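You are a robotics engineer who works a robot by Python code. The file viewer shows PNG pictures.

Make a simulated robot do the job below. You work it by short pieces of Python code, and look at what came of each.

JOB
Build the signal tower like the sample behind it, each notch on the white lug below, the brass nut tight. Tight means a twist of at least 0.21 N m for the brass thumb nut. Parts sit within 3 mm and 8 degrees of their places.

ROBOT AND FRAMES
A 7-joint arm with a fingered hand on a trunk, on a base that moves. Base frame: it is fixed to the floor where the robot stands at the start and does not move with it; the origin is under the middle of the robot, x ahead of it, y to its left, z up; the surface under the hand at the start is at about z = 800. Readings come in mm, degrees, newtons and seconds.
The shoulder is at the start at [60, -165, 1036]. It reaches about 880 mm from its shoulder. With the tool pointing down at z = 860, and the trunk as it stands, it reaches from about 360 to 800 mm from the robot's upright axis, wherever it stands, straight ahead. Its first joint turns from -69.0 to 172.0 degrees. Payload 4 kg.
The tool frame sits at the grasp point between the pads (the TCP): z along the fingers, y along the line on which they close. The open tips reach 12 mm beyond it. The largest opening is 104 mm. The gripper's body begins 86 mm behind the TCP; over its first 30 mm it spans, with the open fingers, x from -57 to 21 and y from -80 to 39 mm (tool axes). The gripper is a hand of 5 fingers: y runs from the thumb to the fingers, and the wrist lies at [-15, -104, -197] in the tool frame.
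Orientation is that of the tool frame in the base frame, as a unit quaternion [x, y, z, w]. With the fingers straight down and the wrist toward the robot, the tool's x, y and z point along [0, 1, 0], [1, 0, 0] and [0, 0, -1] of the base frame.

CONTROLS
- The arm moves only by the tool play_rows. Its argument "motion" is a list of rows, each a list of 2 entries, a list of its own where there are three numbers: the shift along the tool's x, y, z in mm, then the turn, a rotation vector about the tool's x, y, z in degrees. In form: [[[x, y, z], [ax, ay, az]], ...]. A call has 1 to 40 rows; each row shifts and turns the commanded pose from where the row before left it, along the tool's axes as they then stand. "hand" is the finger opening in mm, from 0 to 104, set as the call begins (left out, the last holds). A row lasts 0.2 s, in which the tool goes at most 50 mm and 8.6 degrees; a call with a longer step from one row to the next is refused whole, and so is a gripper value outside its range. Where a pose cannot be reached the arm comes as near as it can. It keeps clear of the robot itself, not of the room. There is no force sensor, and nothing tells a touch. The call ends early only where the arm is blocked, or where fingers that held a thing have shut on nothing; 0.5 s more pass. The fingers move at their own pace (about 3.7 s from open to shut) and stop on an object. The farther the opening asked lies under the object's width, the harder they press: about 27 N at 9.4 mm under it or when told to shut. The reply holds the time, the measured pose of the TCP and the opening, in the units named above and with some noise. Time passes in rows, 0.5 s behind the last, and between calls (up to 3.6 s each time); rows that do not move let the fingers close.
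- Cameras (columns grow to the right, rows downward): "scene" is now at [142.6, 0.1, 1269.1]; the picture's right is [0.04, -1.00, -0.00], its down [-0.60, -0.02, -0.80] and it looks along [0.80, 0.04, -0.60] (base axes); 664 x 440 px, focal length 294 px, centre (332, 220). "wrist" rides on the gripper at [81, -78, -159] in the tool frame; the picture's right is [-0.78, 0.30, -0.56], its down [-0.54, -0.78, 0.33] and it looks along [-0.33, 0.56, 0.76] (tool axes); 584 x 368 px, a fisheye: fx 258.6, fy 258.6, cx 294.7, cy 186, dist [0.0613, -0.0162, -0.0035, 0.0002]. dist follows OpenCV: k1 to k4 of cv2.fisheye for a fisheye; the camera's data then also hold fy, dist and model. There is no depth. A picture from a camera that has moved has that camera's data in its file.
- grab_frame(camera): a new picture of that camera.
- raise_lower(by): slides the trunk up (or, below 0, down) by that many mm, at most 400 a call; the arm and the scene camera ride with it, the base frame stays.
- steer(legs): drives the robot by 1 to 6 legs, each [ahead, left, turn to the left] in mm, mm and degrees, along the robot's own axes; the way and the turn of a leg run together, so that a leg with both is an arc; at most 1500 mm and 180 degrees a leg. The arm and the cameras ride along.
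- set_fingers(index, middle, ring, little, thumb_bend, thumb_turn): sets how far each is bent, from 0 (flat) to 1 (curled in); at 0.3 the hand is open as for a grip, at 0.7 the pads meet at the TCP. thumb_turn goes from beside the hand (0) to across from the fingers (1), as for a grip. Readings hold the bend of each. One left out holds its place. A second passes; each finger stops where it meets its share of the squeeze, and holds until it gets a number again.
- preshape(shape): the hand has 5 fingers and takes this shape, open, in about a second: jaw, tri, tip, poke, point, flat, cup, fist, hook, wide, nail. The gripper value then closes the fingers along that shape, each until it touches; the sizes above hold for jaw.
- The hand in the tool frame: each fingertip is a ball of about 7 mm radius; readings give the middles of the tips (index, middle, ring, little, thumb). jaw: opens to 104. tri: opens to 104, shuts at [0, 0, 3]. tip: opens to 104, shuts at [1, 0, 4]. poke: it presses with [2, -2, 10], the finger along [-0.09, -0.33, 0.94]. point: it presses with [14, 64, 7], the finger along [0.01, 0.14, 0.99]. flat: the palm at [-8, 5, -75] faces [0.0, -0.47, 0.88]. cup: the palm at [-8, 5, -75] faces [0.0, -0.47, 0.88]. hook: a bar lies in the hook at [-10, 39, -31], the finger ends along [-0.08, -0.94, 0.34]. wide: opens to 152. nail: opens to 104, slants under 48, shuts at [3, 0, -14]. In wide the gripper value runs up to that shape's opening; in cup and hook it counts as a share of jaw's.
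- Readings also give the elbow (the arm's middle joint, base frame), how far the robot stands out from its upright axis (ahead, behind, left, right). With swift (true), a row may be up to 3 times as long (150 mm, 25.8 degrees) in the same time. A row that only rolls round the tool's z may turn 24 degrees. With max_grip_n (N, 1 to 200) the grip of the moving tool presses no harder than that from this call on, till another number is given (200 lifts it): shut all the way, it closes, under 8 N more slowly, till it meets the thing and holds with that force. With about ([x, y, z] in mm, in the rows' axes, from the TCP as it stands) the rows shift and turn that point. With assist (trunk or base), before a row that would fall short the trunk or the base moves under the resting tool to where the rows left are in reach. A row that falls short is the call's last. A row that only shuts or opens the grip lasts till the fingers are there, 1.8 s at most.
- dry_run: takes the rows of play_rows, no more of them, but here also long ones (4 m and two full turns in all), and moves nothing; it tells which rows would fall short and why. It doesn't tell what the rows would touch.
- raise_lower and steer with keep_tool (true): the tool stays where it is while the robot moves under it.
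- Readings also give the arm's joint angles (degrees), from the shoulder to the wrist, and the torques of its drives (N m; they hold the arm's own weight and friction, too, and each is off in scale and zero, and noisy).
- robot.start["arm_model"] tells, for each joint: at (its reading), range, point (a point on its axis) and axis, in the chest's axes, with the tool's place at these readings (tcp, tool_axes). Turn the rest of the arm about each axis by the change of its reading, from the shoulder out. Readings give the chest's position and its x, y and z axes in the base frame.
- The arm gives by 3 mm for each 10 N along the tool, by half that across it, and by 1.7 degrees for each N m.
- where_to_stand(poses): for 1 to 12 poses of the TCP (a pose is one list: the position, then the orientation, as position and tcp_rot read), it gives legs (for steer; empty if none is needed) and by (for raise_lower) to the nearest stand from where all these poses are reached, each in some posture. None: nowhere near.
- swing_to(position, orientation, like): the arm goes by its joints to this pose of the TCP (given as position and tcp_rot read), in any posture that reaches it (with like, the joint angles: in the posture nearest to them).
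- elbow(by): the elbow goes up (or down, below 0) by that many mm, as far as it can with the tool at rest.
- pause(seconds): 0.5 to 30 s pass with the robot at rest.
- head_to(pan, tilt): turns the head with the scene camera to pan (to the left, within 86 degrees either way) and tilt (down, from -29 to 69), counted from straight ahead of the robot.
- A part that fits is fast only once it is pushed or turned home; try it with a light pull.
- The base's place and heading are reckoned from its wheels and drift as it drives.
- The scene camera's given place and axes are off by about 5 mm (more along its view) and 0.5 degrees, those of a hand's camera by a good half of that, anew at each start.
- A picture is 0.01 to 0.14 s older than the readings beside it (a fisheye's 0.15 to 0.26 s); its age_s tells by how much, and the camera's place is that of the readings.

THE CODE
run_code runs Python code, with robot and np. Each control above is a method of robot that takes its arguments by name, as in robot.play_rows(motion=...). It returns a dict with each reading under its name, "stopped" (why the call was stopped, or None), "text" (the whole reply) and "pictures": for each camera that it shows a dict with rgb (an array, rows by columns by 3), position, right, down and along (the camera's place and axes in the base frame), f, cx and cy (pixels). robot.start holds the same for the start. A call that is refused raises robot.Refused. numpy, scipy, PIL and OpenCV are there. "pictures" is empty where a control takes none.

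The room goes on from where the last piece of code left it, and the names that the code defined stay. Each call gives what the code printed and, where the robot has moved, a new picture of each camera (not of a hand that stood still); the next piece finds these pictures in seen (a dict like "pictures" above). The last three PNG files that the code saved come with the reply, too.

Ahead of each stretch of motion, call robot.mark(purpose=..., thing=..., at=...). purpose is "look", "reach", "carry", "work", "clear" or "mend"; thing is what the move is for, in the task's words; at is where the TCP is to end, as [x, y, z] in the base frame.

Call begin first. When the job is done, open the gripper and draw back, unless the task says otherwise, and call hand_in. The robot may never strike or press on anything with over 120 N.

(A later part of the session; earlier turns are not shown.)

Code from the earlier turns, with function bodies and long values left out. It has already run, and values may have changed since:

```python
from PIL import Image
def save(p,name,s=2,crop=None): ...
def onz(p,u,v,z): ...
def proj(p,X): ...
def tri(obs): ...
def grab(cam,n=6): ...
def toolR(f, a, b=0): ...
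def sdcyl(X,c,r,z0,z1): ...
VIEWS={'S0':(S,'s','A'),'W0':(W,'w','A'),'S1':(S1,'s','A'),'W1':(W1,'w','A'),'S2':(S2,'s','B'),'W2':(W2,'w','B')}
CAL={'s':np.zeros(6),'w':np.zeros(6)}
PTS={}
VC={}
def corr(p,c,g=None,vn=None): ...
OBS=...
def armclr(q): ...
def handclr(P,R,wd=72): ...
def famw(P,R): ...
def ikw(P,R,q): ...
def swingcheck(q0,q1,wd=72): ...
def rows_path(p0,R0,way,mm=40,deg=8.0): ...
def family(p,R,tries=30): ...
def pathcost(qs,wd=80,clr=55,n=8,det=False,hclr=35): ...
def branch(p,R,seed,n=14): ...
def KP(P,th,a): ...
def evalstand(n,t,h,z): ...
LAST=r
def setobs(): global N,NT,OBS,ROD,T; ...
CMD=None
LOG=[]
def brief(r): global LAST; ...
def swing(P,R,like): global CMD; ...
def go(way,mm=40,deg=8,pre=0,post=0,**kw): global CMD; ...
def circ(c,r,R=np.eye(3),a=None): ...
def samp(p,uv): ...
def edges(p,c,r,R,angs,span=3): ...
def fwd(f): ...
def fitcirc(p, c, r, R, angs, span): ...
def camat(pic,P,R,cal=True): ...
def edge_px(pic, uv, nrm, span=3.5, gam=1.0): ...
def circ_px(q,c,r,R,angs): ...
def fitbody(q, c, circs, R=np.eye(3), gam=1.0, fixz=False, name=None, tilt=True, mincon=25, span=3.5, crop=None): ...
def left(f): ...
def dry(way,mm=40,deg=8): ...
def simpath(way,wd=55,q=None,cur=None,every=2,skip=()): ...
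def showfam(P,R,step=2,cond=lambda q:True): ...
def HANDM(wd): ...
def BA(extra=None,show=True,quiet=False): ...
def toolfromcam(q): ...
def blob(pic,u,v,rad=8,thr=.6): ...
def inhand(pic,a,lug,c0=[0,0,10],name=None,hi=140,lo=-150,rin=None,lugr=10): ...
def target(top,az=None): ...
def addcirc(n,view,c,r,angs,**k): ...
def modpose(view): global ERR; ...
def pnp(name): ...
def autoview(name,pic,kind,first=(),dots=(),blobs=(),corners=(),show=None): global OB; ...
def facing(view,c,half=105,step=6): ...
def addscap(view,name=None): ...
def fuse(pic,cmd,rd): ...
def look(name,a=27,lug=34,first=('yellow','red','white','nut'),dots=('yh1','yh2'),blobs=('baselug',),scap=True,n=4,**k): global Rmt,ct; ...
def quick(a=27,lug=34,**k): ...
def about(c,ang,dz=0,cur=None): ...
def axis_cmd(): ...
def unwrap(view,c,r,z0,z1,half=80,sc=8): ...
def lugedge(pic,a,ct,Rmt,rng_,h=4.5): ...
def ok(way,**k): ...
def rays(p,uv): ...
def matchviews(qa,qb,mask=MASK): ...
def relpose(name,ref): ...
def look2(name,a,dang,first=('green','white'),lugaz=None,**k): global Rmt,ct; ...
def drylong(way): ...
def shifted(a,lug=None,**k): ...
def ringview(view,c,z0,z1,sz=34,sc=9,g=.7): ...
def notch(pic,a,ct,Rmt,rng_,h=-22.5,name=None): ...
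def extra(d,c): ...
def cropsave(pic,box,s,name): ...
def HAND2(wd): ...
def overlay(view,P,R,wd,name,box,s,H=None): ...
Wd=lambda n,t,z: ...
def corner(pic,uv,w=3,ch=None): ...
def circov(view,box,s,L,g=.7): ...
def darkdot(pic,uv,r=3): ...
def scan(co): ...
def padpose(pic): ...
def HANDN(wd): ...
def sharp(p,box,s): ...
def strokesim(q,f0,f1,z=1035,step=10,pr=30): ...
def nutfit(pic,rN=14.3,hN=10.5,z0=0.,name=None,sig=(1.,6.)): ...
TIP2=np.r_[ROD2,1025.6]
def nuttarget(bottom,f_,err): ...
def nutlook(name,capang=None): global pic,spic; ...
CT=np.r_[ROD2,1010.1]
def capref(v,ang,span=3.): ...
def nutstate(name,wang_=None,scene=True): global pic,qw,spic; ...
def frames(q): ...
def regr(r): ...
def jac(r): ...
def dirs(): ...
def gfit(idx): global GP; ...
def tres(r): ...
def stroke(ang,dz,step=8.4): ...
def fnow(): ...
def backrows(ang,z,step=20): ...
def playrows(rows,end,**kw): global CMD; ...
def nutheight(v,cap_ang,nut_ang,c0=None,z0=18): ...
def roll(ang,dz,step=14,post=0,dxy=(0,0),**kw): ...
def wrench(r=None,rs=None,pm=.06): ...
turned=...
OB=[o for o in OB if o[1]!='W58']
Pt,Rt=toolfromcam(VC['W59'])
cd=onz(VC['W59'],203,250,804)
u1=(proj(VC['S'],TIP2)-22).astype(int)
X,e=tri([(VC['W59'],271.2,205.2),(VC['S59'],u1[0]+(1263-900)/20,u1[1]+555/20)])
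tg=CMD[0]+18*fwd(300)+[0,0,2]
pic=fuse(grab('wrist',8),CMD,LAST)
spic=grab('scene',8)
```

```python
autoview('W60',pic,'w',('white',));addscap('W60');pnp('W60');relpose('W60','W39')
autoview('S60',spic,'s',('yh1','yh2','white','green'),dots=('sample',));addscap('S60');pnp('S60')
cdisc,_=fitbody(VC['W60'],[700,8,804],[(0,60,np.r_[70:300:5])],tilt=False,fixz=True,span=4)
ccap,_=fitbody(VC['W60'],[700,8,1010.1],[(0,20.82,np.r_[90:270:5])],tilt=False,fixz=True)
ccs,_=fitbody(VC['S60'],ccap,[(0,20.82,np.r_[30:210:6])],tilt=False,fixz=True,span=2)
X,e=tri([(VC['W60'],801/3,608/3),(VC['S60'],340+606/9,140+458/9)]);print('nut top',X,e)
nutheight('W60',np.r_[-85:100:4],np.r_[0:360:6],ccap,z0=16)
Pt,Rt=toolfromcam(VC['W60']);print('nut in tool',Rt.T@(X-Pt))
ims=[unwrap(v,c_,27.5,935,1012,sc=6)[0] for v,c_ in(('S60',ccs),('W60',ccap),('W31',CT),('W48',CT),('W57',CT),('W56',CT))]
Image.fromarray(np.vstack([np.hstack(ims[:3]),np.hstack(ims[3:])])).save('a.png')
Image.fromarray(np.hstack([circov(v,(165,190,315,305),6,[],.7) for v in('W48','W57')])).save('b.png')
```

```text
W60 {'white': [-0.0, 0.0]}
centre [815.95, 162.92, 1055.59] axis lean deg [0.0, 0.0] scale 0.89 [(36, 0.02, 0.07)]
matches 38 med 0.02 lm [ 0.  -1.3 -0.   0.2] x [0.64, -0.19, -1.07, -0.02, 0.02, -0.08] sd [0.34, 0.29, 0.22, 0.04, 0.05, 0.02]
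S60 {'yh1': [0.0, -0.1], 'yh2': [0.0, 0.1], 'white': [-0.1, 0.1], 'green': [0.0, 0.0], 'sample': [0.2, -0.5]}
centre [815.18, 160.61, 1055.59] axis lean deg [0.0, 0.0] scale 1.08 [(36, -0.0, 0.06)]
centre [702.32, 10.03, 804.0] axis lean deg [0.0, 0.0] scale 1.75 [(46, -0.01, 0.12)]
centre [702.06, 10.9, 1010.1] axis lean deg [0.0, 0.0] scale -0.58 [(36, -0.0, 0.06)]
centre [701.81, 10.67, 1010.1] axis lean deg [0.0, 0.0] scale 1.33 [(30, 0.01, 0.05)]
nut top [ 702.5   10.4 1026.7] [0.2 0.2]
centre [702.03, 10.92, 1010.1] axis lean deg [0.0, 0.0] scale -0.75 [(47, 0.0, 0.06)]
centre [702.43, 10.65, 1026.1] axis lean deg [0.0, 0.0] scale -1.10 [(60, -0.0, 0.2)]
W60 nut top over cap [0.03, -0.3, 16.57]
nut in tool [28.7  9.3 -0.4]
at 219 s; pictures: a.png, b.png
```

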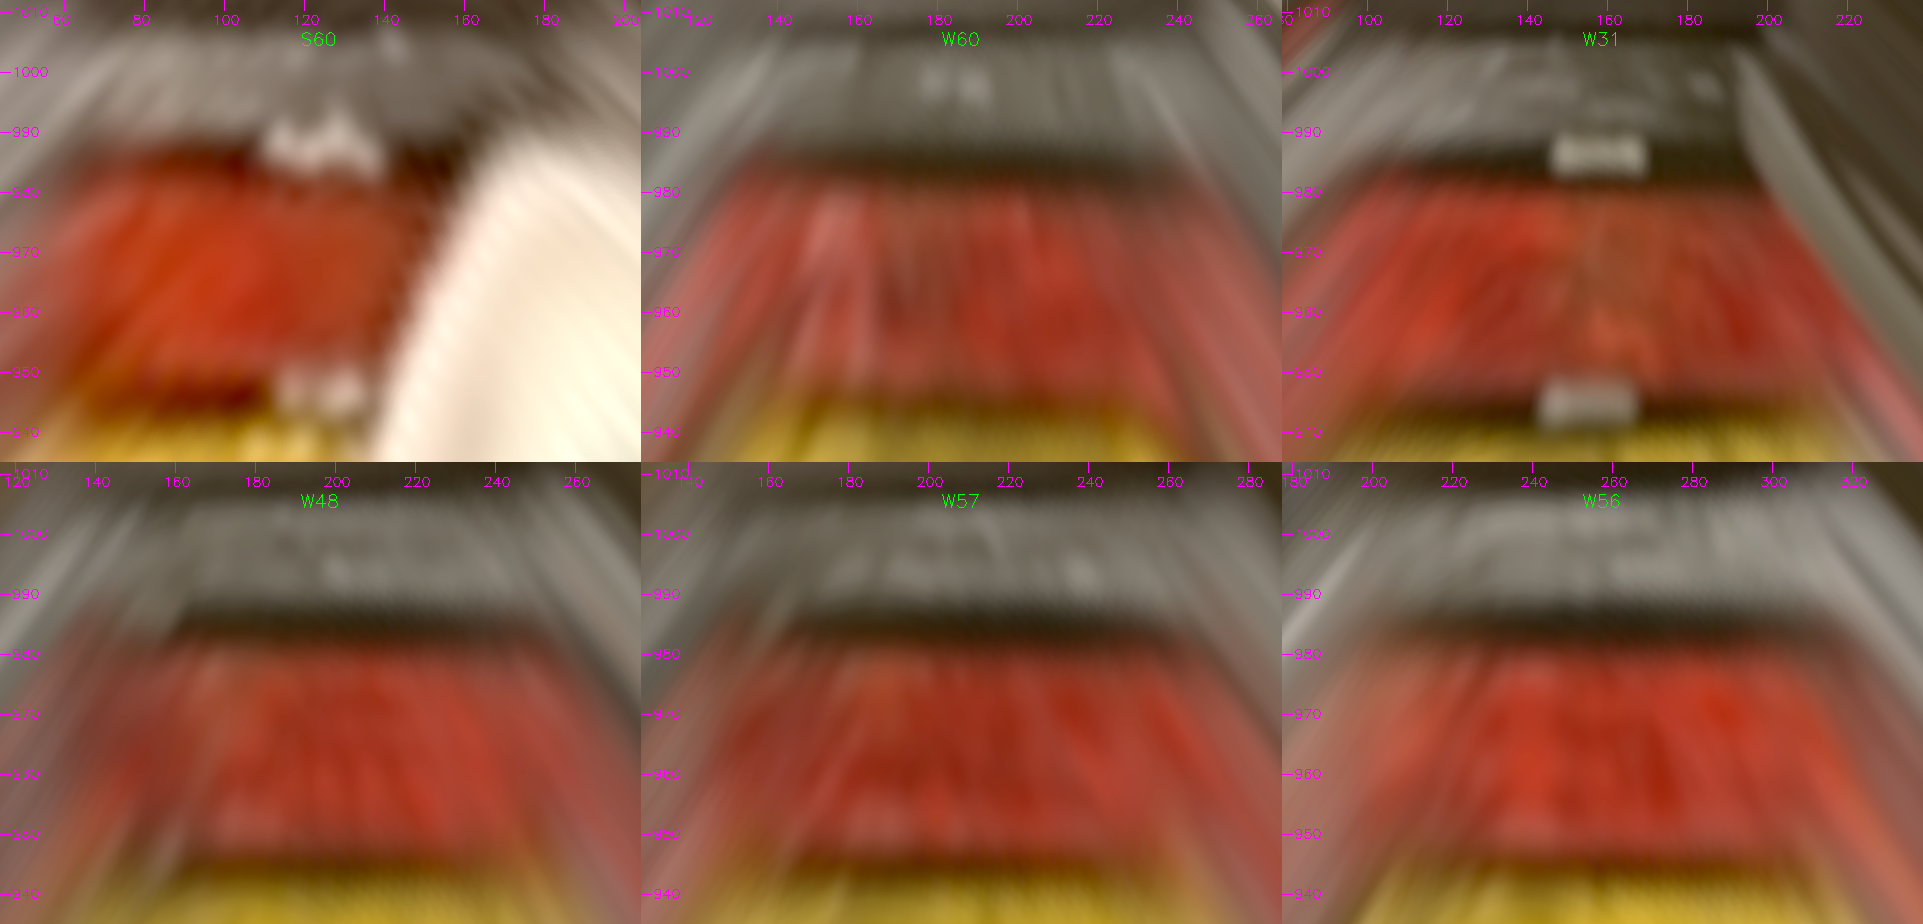

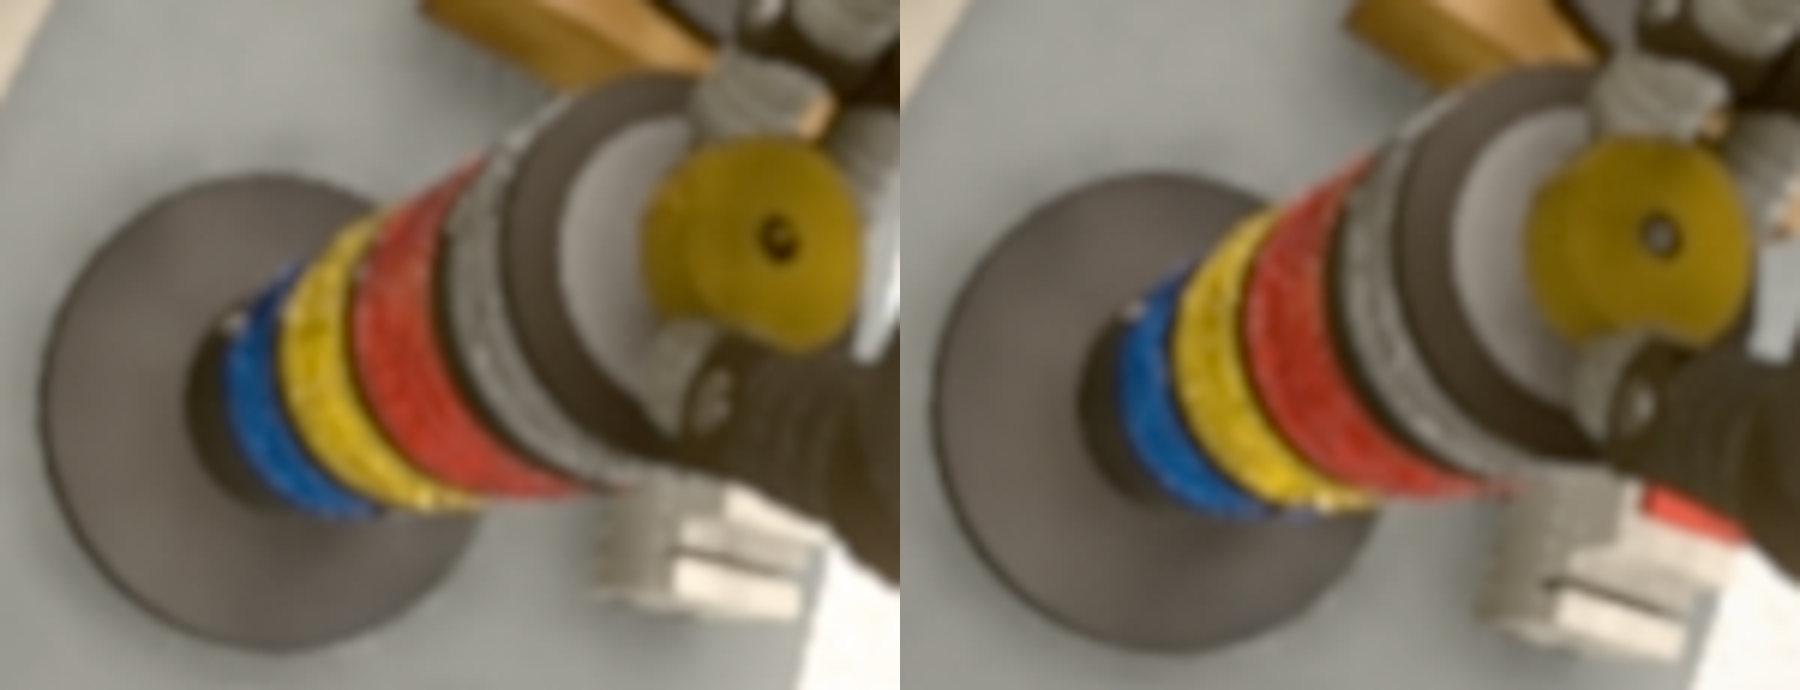

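```python
import io,contextlib
def tw(r):
    with contextlib.redirect_stdout(io.StringIO()): return -wrench(r)[5]
op=[tw(r_) for c_,r_ in LOG if r_['time']>113.5 and (r_['width']>40 or 129<r_['time']<138)];fr=[tw(r_) for c_,r_ in LOG if 141<r_['time']<195 and r_['width']<26]
print('no load: %.3f sd %.3f n %d | free running: %.3f sd %.3f n %d'%(np.mean(op),np.std(op),len(op),np.mean(fr),np.std(fr),len(fr)))
ROD3=np.array([702.1,10.6]);CT=np.r_[ROD3,1010.1];ROD2=ROD3;PTS['disc']=np.r_[ROD3,804.0];PTS['captop']=CT
OBS['tower']=lambda X:sdcyl(X,ROD3,28,800,1010);OBS['rod']=lambda X:sdcyl(X,ROD3,14.5,1010,1026);HAND=HAND2
Pc=np.r_[ROD3+[-.2,0],1000.]
print(handclr(Pc,toolR(62,0),72))
robot.mark(purpose='mend',thing='signal tower',at=Pc.tolist())
way1=[(CMD[0]+7*fwd(300)+[0,0,4],CMD[1])]
go(way1)
way=[(CMD[0]+[0,0,20],toolR(110,0),12),(np.r_[Pc[:2],1048],toolR(62,0),12,6)]
if ok(way):
    go(way,hand=74,max_grip_n=20,post=1)
    pic=fuse(grab('wrist',8),CMD,LAST);autoview('W61',pic,'w',('white',));addcirc('disc','W61',PTS['disc'],60,np.r_[20:200:6]);pnp('W61')
    c_,_=fitbody(VC['W61'],CT,[(0,20.82,np.r_[20:200:5])],tilt=False,fixz=True);Pt,Rt=toolfromcam(VC['W61']);print('cap in tool',Rt.T@(c_-Pt))
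    cropsave(pic,(150,170,340,310),8,'a.png');Image.fromarray(unwrap('W61',c_,27.5,845,1012,sc=6)[0]).save('b.png')
```

```text
no load: 0.004 sd 0.039 n 20 | free running: 0.022 sd 0.037 n 13
{'card': 64, 'sample': 131, 'block': 176, 'ypad': 321, 'cover': 347, 'gbrk': 445, 'rbrk': 119, 'rod': 4, 'tower': 7, 'white': 168, 'gusset': 174, 'sdisc': 178, 'pbrk': 374}
t 219.2 stopped None pos [ 713.9  -24.  1031. ] err [-0.1 -0.2 -0.8] rot err [0.51, -0.0, 0.01] w 0.0
  q [  49.6  121.5 -105.2  109.6   -6.1   21.4   74. ] m 25 arm 159 card tips [[10.8, 5.0, 2.2], [-11.1, -2.8, -2.0], [0.0, 9.0, -3.7]] tq [-0.32, 9.54, 4.17, -1.58, 0.12, 0.32, 0.2] chest [360.5, 381.9, 1386.0]
10 every row is in reach
t 221.7 stopped None pos [ 702.8   11.5 1047.6] err [ 0.9  0.9 -0.4] rot err [0.1, 0.06, 0.01] w 75.8
  q [  59.5  125.1 -110.5  137.4   11.9  -43.5  104.4] m 6 arm 157 card tips [[9.5, 44.1, 3.7], [-7.1, 45.0, 3.5], [-0.1, -44.8, 3.2]] tq [-0.81, 6.14, 3.78, 0.84, -0.66, -0.19, 0.18] chest [360.7, 382.3, 1385.0]
W61 {'white': [-0.0, -0.0]}
centre [702.61, 12.0, 804.0] axis lean deg [0.0, 0.0] scale 0.72 [(30, -0.01, 0.1)]
centre [701.69, 10.68, 1010.1] axis lean deg [0.0, 0.0] scale -0.40 [(36, 0.01, 0.04)]
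cap in tool [-0.4 -1.2 36.5]
at 222 s; pictures: scene, wrist, a.png, b.png
```

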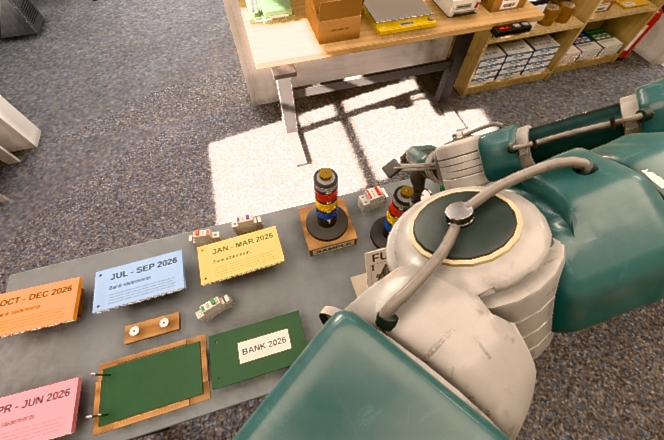

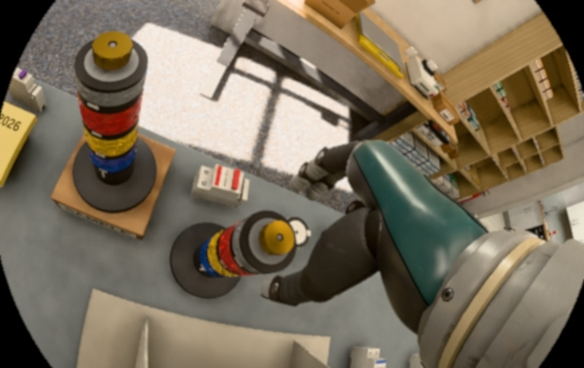

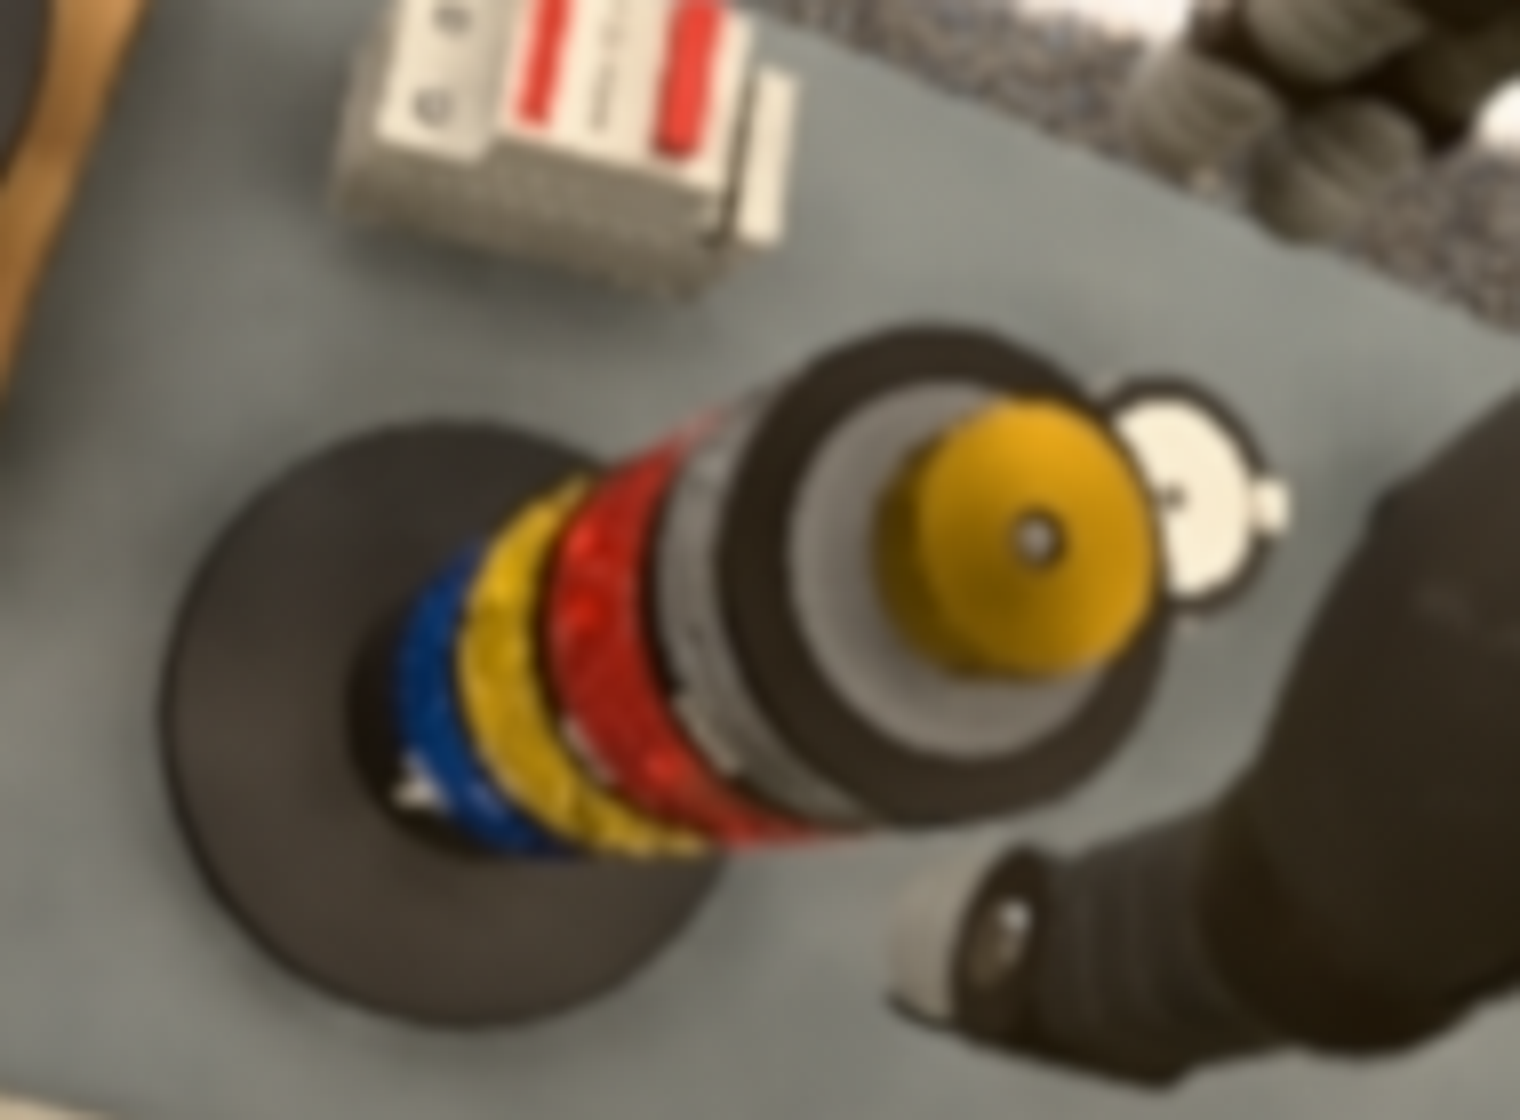

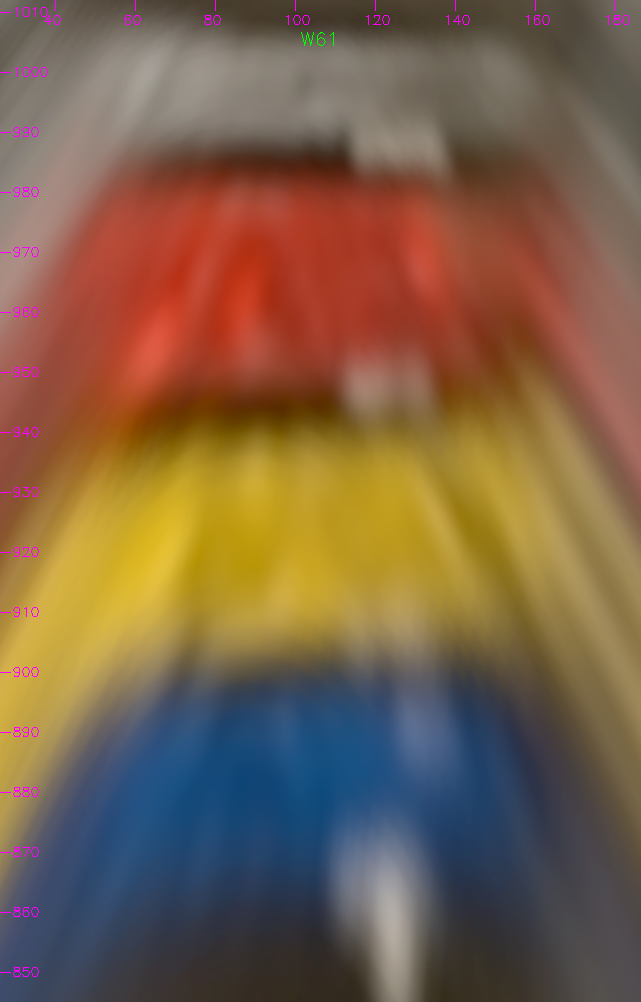

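```python
go([(Pc+[-.9,.3,0],CMD[1],16)])
go([],pre=1,hand=0,max_grip_n=20);wrench()
def lugview(name):
    global pic
    pic=fuse(grab('wrist',8),CMD,LAST);VIEWS[name]=(pic,'w','C');VC[name]=corr(pic,CAL['w']);d=VC[name]['position']-CT;a0=np.degrees(np.arctan2(d[1],d[0]))
    cd_,_=fitbody(VC[name],PTS['disc'],[(0,60,a0+np.r_[-85:95:6])],tilt=False,fixz=True)
    c_,_=fitbody(VC[name],CT,[(0,20.82,a0+np.r_[-80:85:5])],tilt=False,fixz=True)
    cropsave(pic,(150,170,370,310),7,'a.png');Image.fromarray(np.hstack([unwrap(name,c_,27.5,845,1012,sc=6)[0],unwrap(name,cd_,27.5,845,1012,sc=6)[0]])).save('b.png')
roll(-12,2.0,4,post=1);wrench();lugview('W62')
```

```text
t 222.9 stopped None pos [701.6  10.6 999.6] err [ 0.6 -0.3 -0.4] rot err [0.2, 0.12, -0.15] w 75.8
  q [  65.3  118.4 -122.4  132.3    1.8  -45.1  112. ] m 11 arm 110 card tips [[9.5, 44.1, 3.7], [-7.1, 45.0, 3.5], [-0.1, -44.8, 3.2]] tq [-0.9, 5.92, 3.42, 1.34, -0.61, -0.35, 0.16] chest [361.1, 381.9, 1385.0]
t 224.8 stopped None pos [701.7  10.3 999.9] err [ 0.7 -0.6 -0.1] rot err [0.2, 0.12, -0.15] w 45.7
  q [  65.3  118.4 -122.3  132.3    1.9  -45.1  111.9] m 11 arm 110 card tips [[8.4, 28.3, 4.0], [-7.7, 30.0, 3.9], [-0.1, -32.8, 3.2]] tq [-1.63, 5.73, 3.01, 1.6, -0.46, -0.17, 0.14] chest [361.2, 382.1, 1385.1]
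  hand exerts F [-2.2, 0.7, 0.7] Mxy [0.0, -0.0] clockwise twist -0.020 +- 0.047 tq7 res -0.05
t 225.9 stopped None pos [701.7  10.1 999.6] err [ 0.7 -0.8 -2.4] rot err [-0.07, 0.09, -0.67] w 45.1
  q [  62.7  120.4 -121.   130.3   -3.2  -34.5  106.4] m 13 arm 112 card tips [[7.8, 29.7, 4.1], [-10.3, 28.9, 3.8], [5.8, -32.0, 2.7]] tq [-0.37, 6.04, 3.68, 2.14, -0.99, 0.27, -0.04] chest [361.2, 381.3, 1384.5]
  hand exerts F [-1.0, 1.5, 3.1] Mxy [-0.0, -0.02] clockwise twist -0.368 +- 0.046 tq7 res -0.23
centre [702.6, 11.82, 804.0] axis lean deg [0.0, 0.0] scale 1.32 [(30, 0.01, 0.14)]
centre [702.08, 10.83, 1010.1] axis lean deg [0.0, 0.0] scale 0.70 [(33, -0.0, 0.05)]
at 226 s; pictures: scene, wrist, a.png, b.png
```

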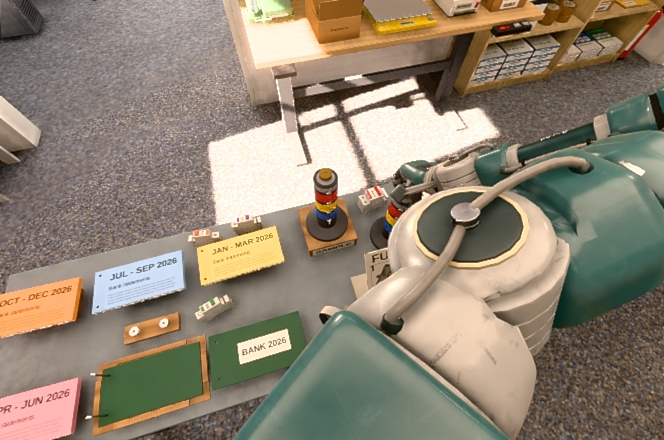

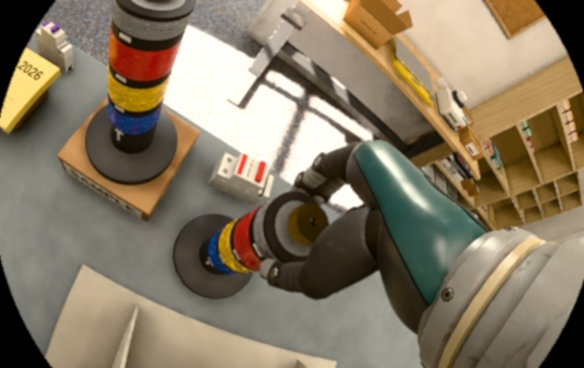

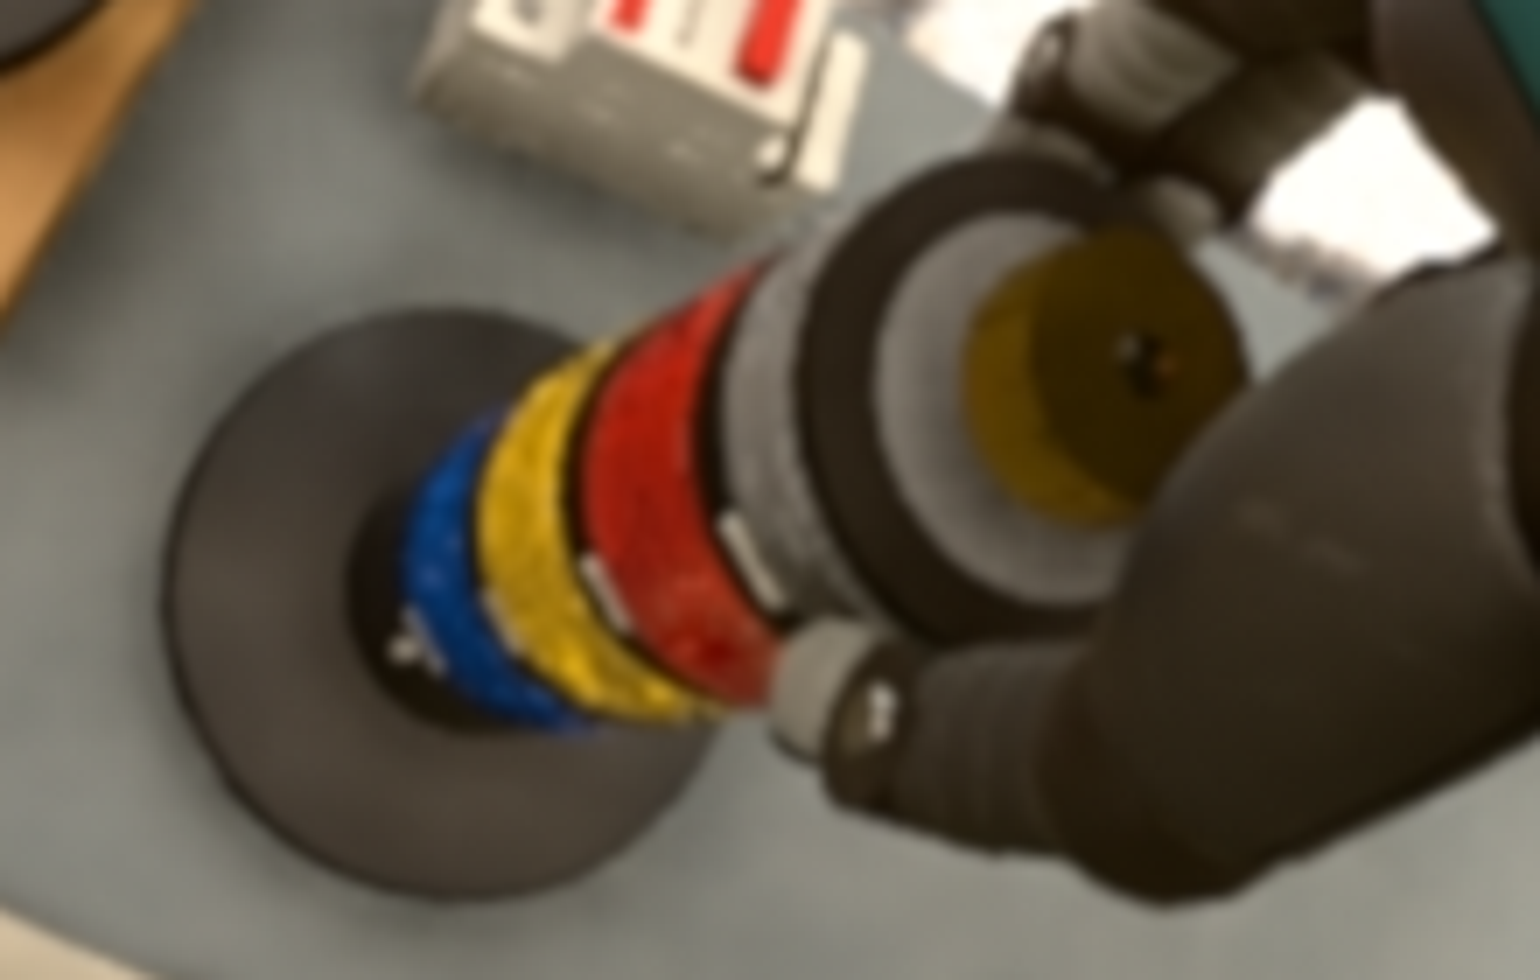

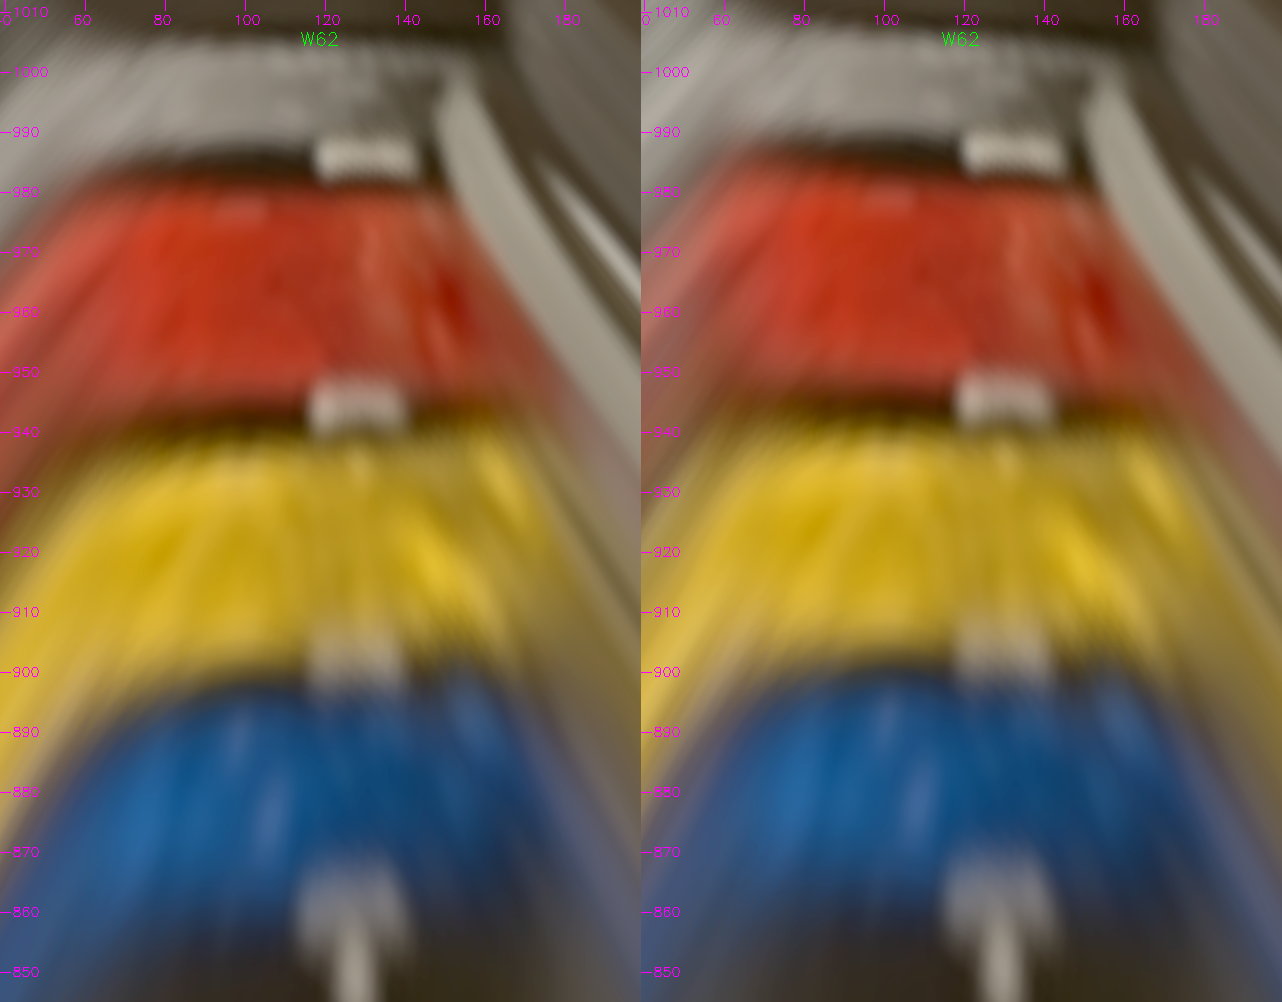

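```python
roll(-13,1.5,4.4);w=wrench()
if abs(LAST['fingertips'][4][0])<9 and np.hypot(*w[:2])<4:
    roll(-13,0,4.4,post=1);wrench()
lugview('W63');print(fnow())
```

```text
t 227.0 stopped None pos [ 702.1   11.9 1000.6] err [ 1.1  1.  -2.9] rot err [0.01, 0.32, -0.56] w 43.4
  q [  60.6  121.7 -119.3  127.1   -8.2  -21.9  100.9] m 16 arm 114 card tips [[8.9, 31.0, 4.1], [-9.2, 28.8, 4.2], [-0.2, -32.4, 3.1]] tq [0.19, 8.6, 5.66, 0.71, -0.99, -0.26, -0.12] chest [361.2, 381.8, 1384.5]
  hand exerts F [-1.0, -1.5, 9.2] Mxy [0.0, -0.0] clockwise twist -0.400 +- 0.046 tq7 res -0.31
t 227.9 stopped None pos [ 702.2   10.1 1000.7] err [ 1.2 -0.8 -2.8] rot err [0.22, 0.26, -0.76] w 43.4
  q [  60.1  122.2 -118.2  123.   -13.3   -9.4   96.2] m 21 arm 117 card tips [[8.9, 31.0, 4.1], [-8.7, 26.5, 3.5], [0.4, -32.8, 3.3]] tq [-0.21, 7.57, 5.41, -0.01, -0.65, -0.02, -0.19] chest [361.5, 380.9, 1385.5]
  hand exerts F [0.7, -1.1, 4.2] Mxy [0.01, 0.01] clockwise twist -0.467 +- 0.046 tq7 res -0.38
centre [701.56, 16.88, 804.0] axis lean deg [0.0, 0.0] scale 1.87 [(30, 0.02, 0.14)]
centre [696.78, 14.31, 1010.1] axis lean deg [0.0, 0.0] scale -22.04 [(31, 0.06, 0.39)]
100.0
at 228 s; pictures: scene, wrist, a.png, b.png
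```

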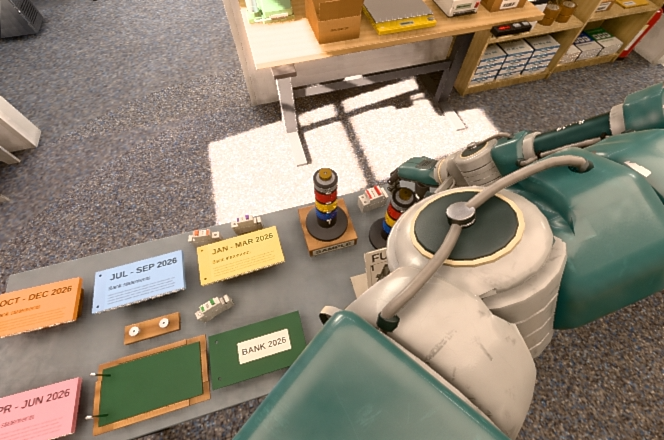

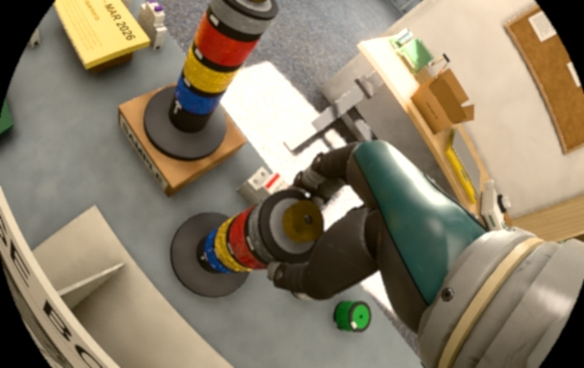

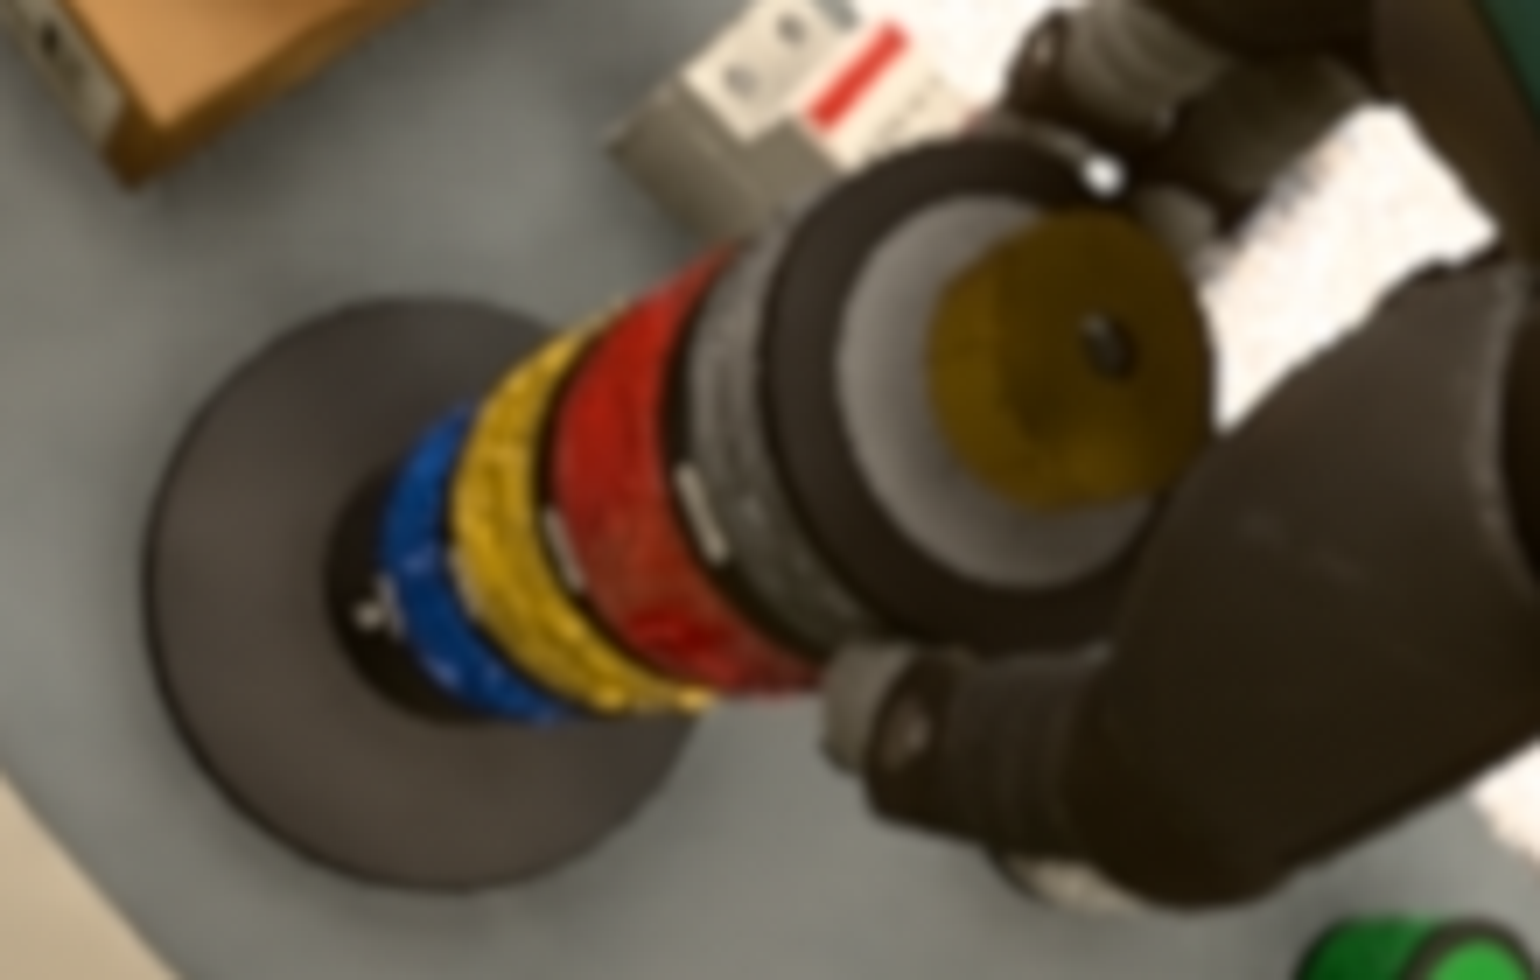

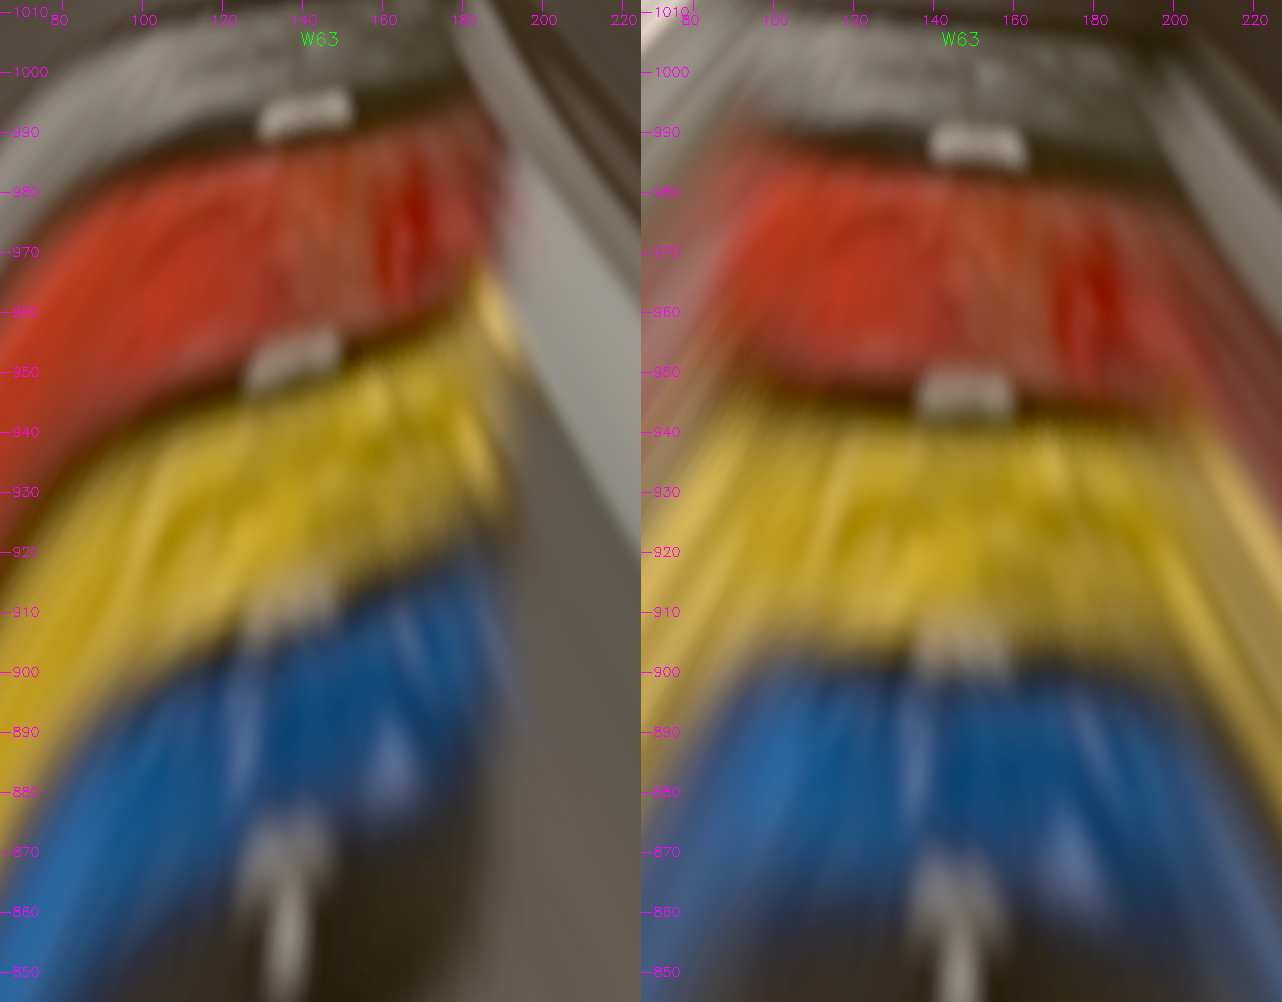

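```python
c_,_=fitbody(VC['W63'],[701,15,1010.1],[(0,20.82,145+np.r_[-80:85:5])],tilt=False,fixz=True)
go([],pre=1,hand=68);wrench()
ROD3=np.array([701.3,15.4]);CT=np.r_[ROD3,1010.1];ROD2=ROD3;PTS['disc']=np.r_[ROD3,804.0];PTS['captop']=CT
Pn=np.r_[ROD3+[-.6,.5],1027.]
robot.mark(purpose='work',thing='brass nut',at=Pn.tolist())
go([(Pn,toolR(86,0),10)],post=1)
def nutintool(name):
    global pic
    pic=fuse(grab('wrist',8),CMD,LAST);VIEWS[name]=(pic,'w','C');VC[name]=corr(pic,CAL['w']);d=VC[name]['position']-CT;a0=np.degrees(np.arctan2(d[1],d[0]))
    cd_,_=fitbody(VC[name],PTS['disc'],[(0,60,a0+np.r_[-85:95:6])],tilt=False,fixz=True)
    c_,_=fitbody(VC[name],CT,[(0,20.82,a0+np.r_[-80:85:5])],tilt=False,fixz=True)
    n_,_=fitbody(VC[name],c_+[0,0,16],[(0,14.3,np.r_[0:360:6])],tilt=False,fixz=True,span=2.5)
    Pt,Rt=toolfromcam(VC[name]);print('nut in tool',(Rt.T@(n_-Pt)).round(2).tolist(),'px',proj(VC[name],n_));cropsave(pic,(150,170,370,310),7,'a.png')
nutintool('W64');nutheight('W64',np.r_[-85:100:4],np.r_[0:360:6],z0=16)
```

```text
centre [701.73, 14.98, 1010.1] axis lean deg [0.0, 0.0] scale 0.64 [(33, -0.03, 0.08)]
t 229.4 stopped None pos [ 701.7    9.9 1000.8] err [ 0.7 -1.  -2.7] rot err [0.32, 0.03, -0.02] w 68.9
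  q [  60.2  122.5 -118.1  122.8  -13.7   -8.4   95.9] m 21 arm 118 card tips [[8.9, 40.8, 4.6], [-8.1, 41.6, 3.9], [-0.4, -41.5, 3.5]] tq [-1.06, 7.02, 3.7, -0.12, -0.29, -0.06, 0.17] chest [361.1, 381.3, 1385.4]
  hand exerts F [0.0, -0.2, -0.6] Mxy [0.01, 0.0] clockwise twist -0.018 +- 0.047 tq7 res -0.02
t 230.6 stopped None pos [ 700.9   16.1 1026.7] err [ 0.2  0.2 -0.3] rot err [0.25, 0.07, 0.03] w 69.0
  q [  55.1  124.3 -112.7  130.3   -4.5  -21.4  100. ] m 13 arm 140 card tips [[8.9, 40.8, 4.6], [-8.1, 41.6, 3.9], [-0.4, -41.5, 3.5]] tq [-0.21, 7.41, 3.35, 0.48, -0.53, -0.21, 0.18] chest [361.1, 381.4, 1385.4]
centre [699.48, 16.65, 804.0] axis lean deg [0.0, 0.0] scale 0.77 [(30, 0.01, 0.11)]
centre [699.28, 16.47, 1010.1] axis lean deg [0.0, 0.0] scale -0.37 [(33, 0.0, 0.06)]
centre [700.1, 15.63, 1026.1] axis lean deg [0.0, 0.0] scale 1.53 [(51, 0.06, 0.37)]
nut in tool [-0.31, -0.58, 0.25] px [293.  232.7]
centre [699.34, 16.41, 1010.1] axis lean deg [0.0, 0.0] scale -0.14 [(47, -0.0, 0.05)]
centre [700.15, 15.67, 1026.1] axis lean deg [0.0, 0.0] scale 1.32 [(51, 0.04, 0.35)]
W64 nut top over cap [0.11, 0.09, 17.53]
at 231 s; pictures: scene, wrist, a.png
```

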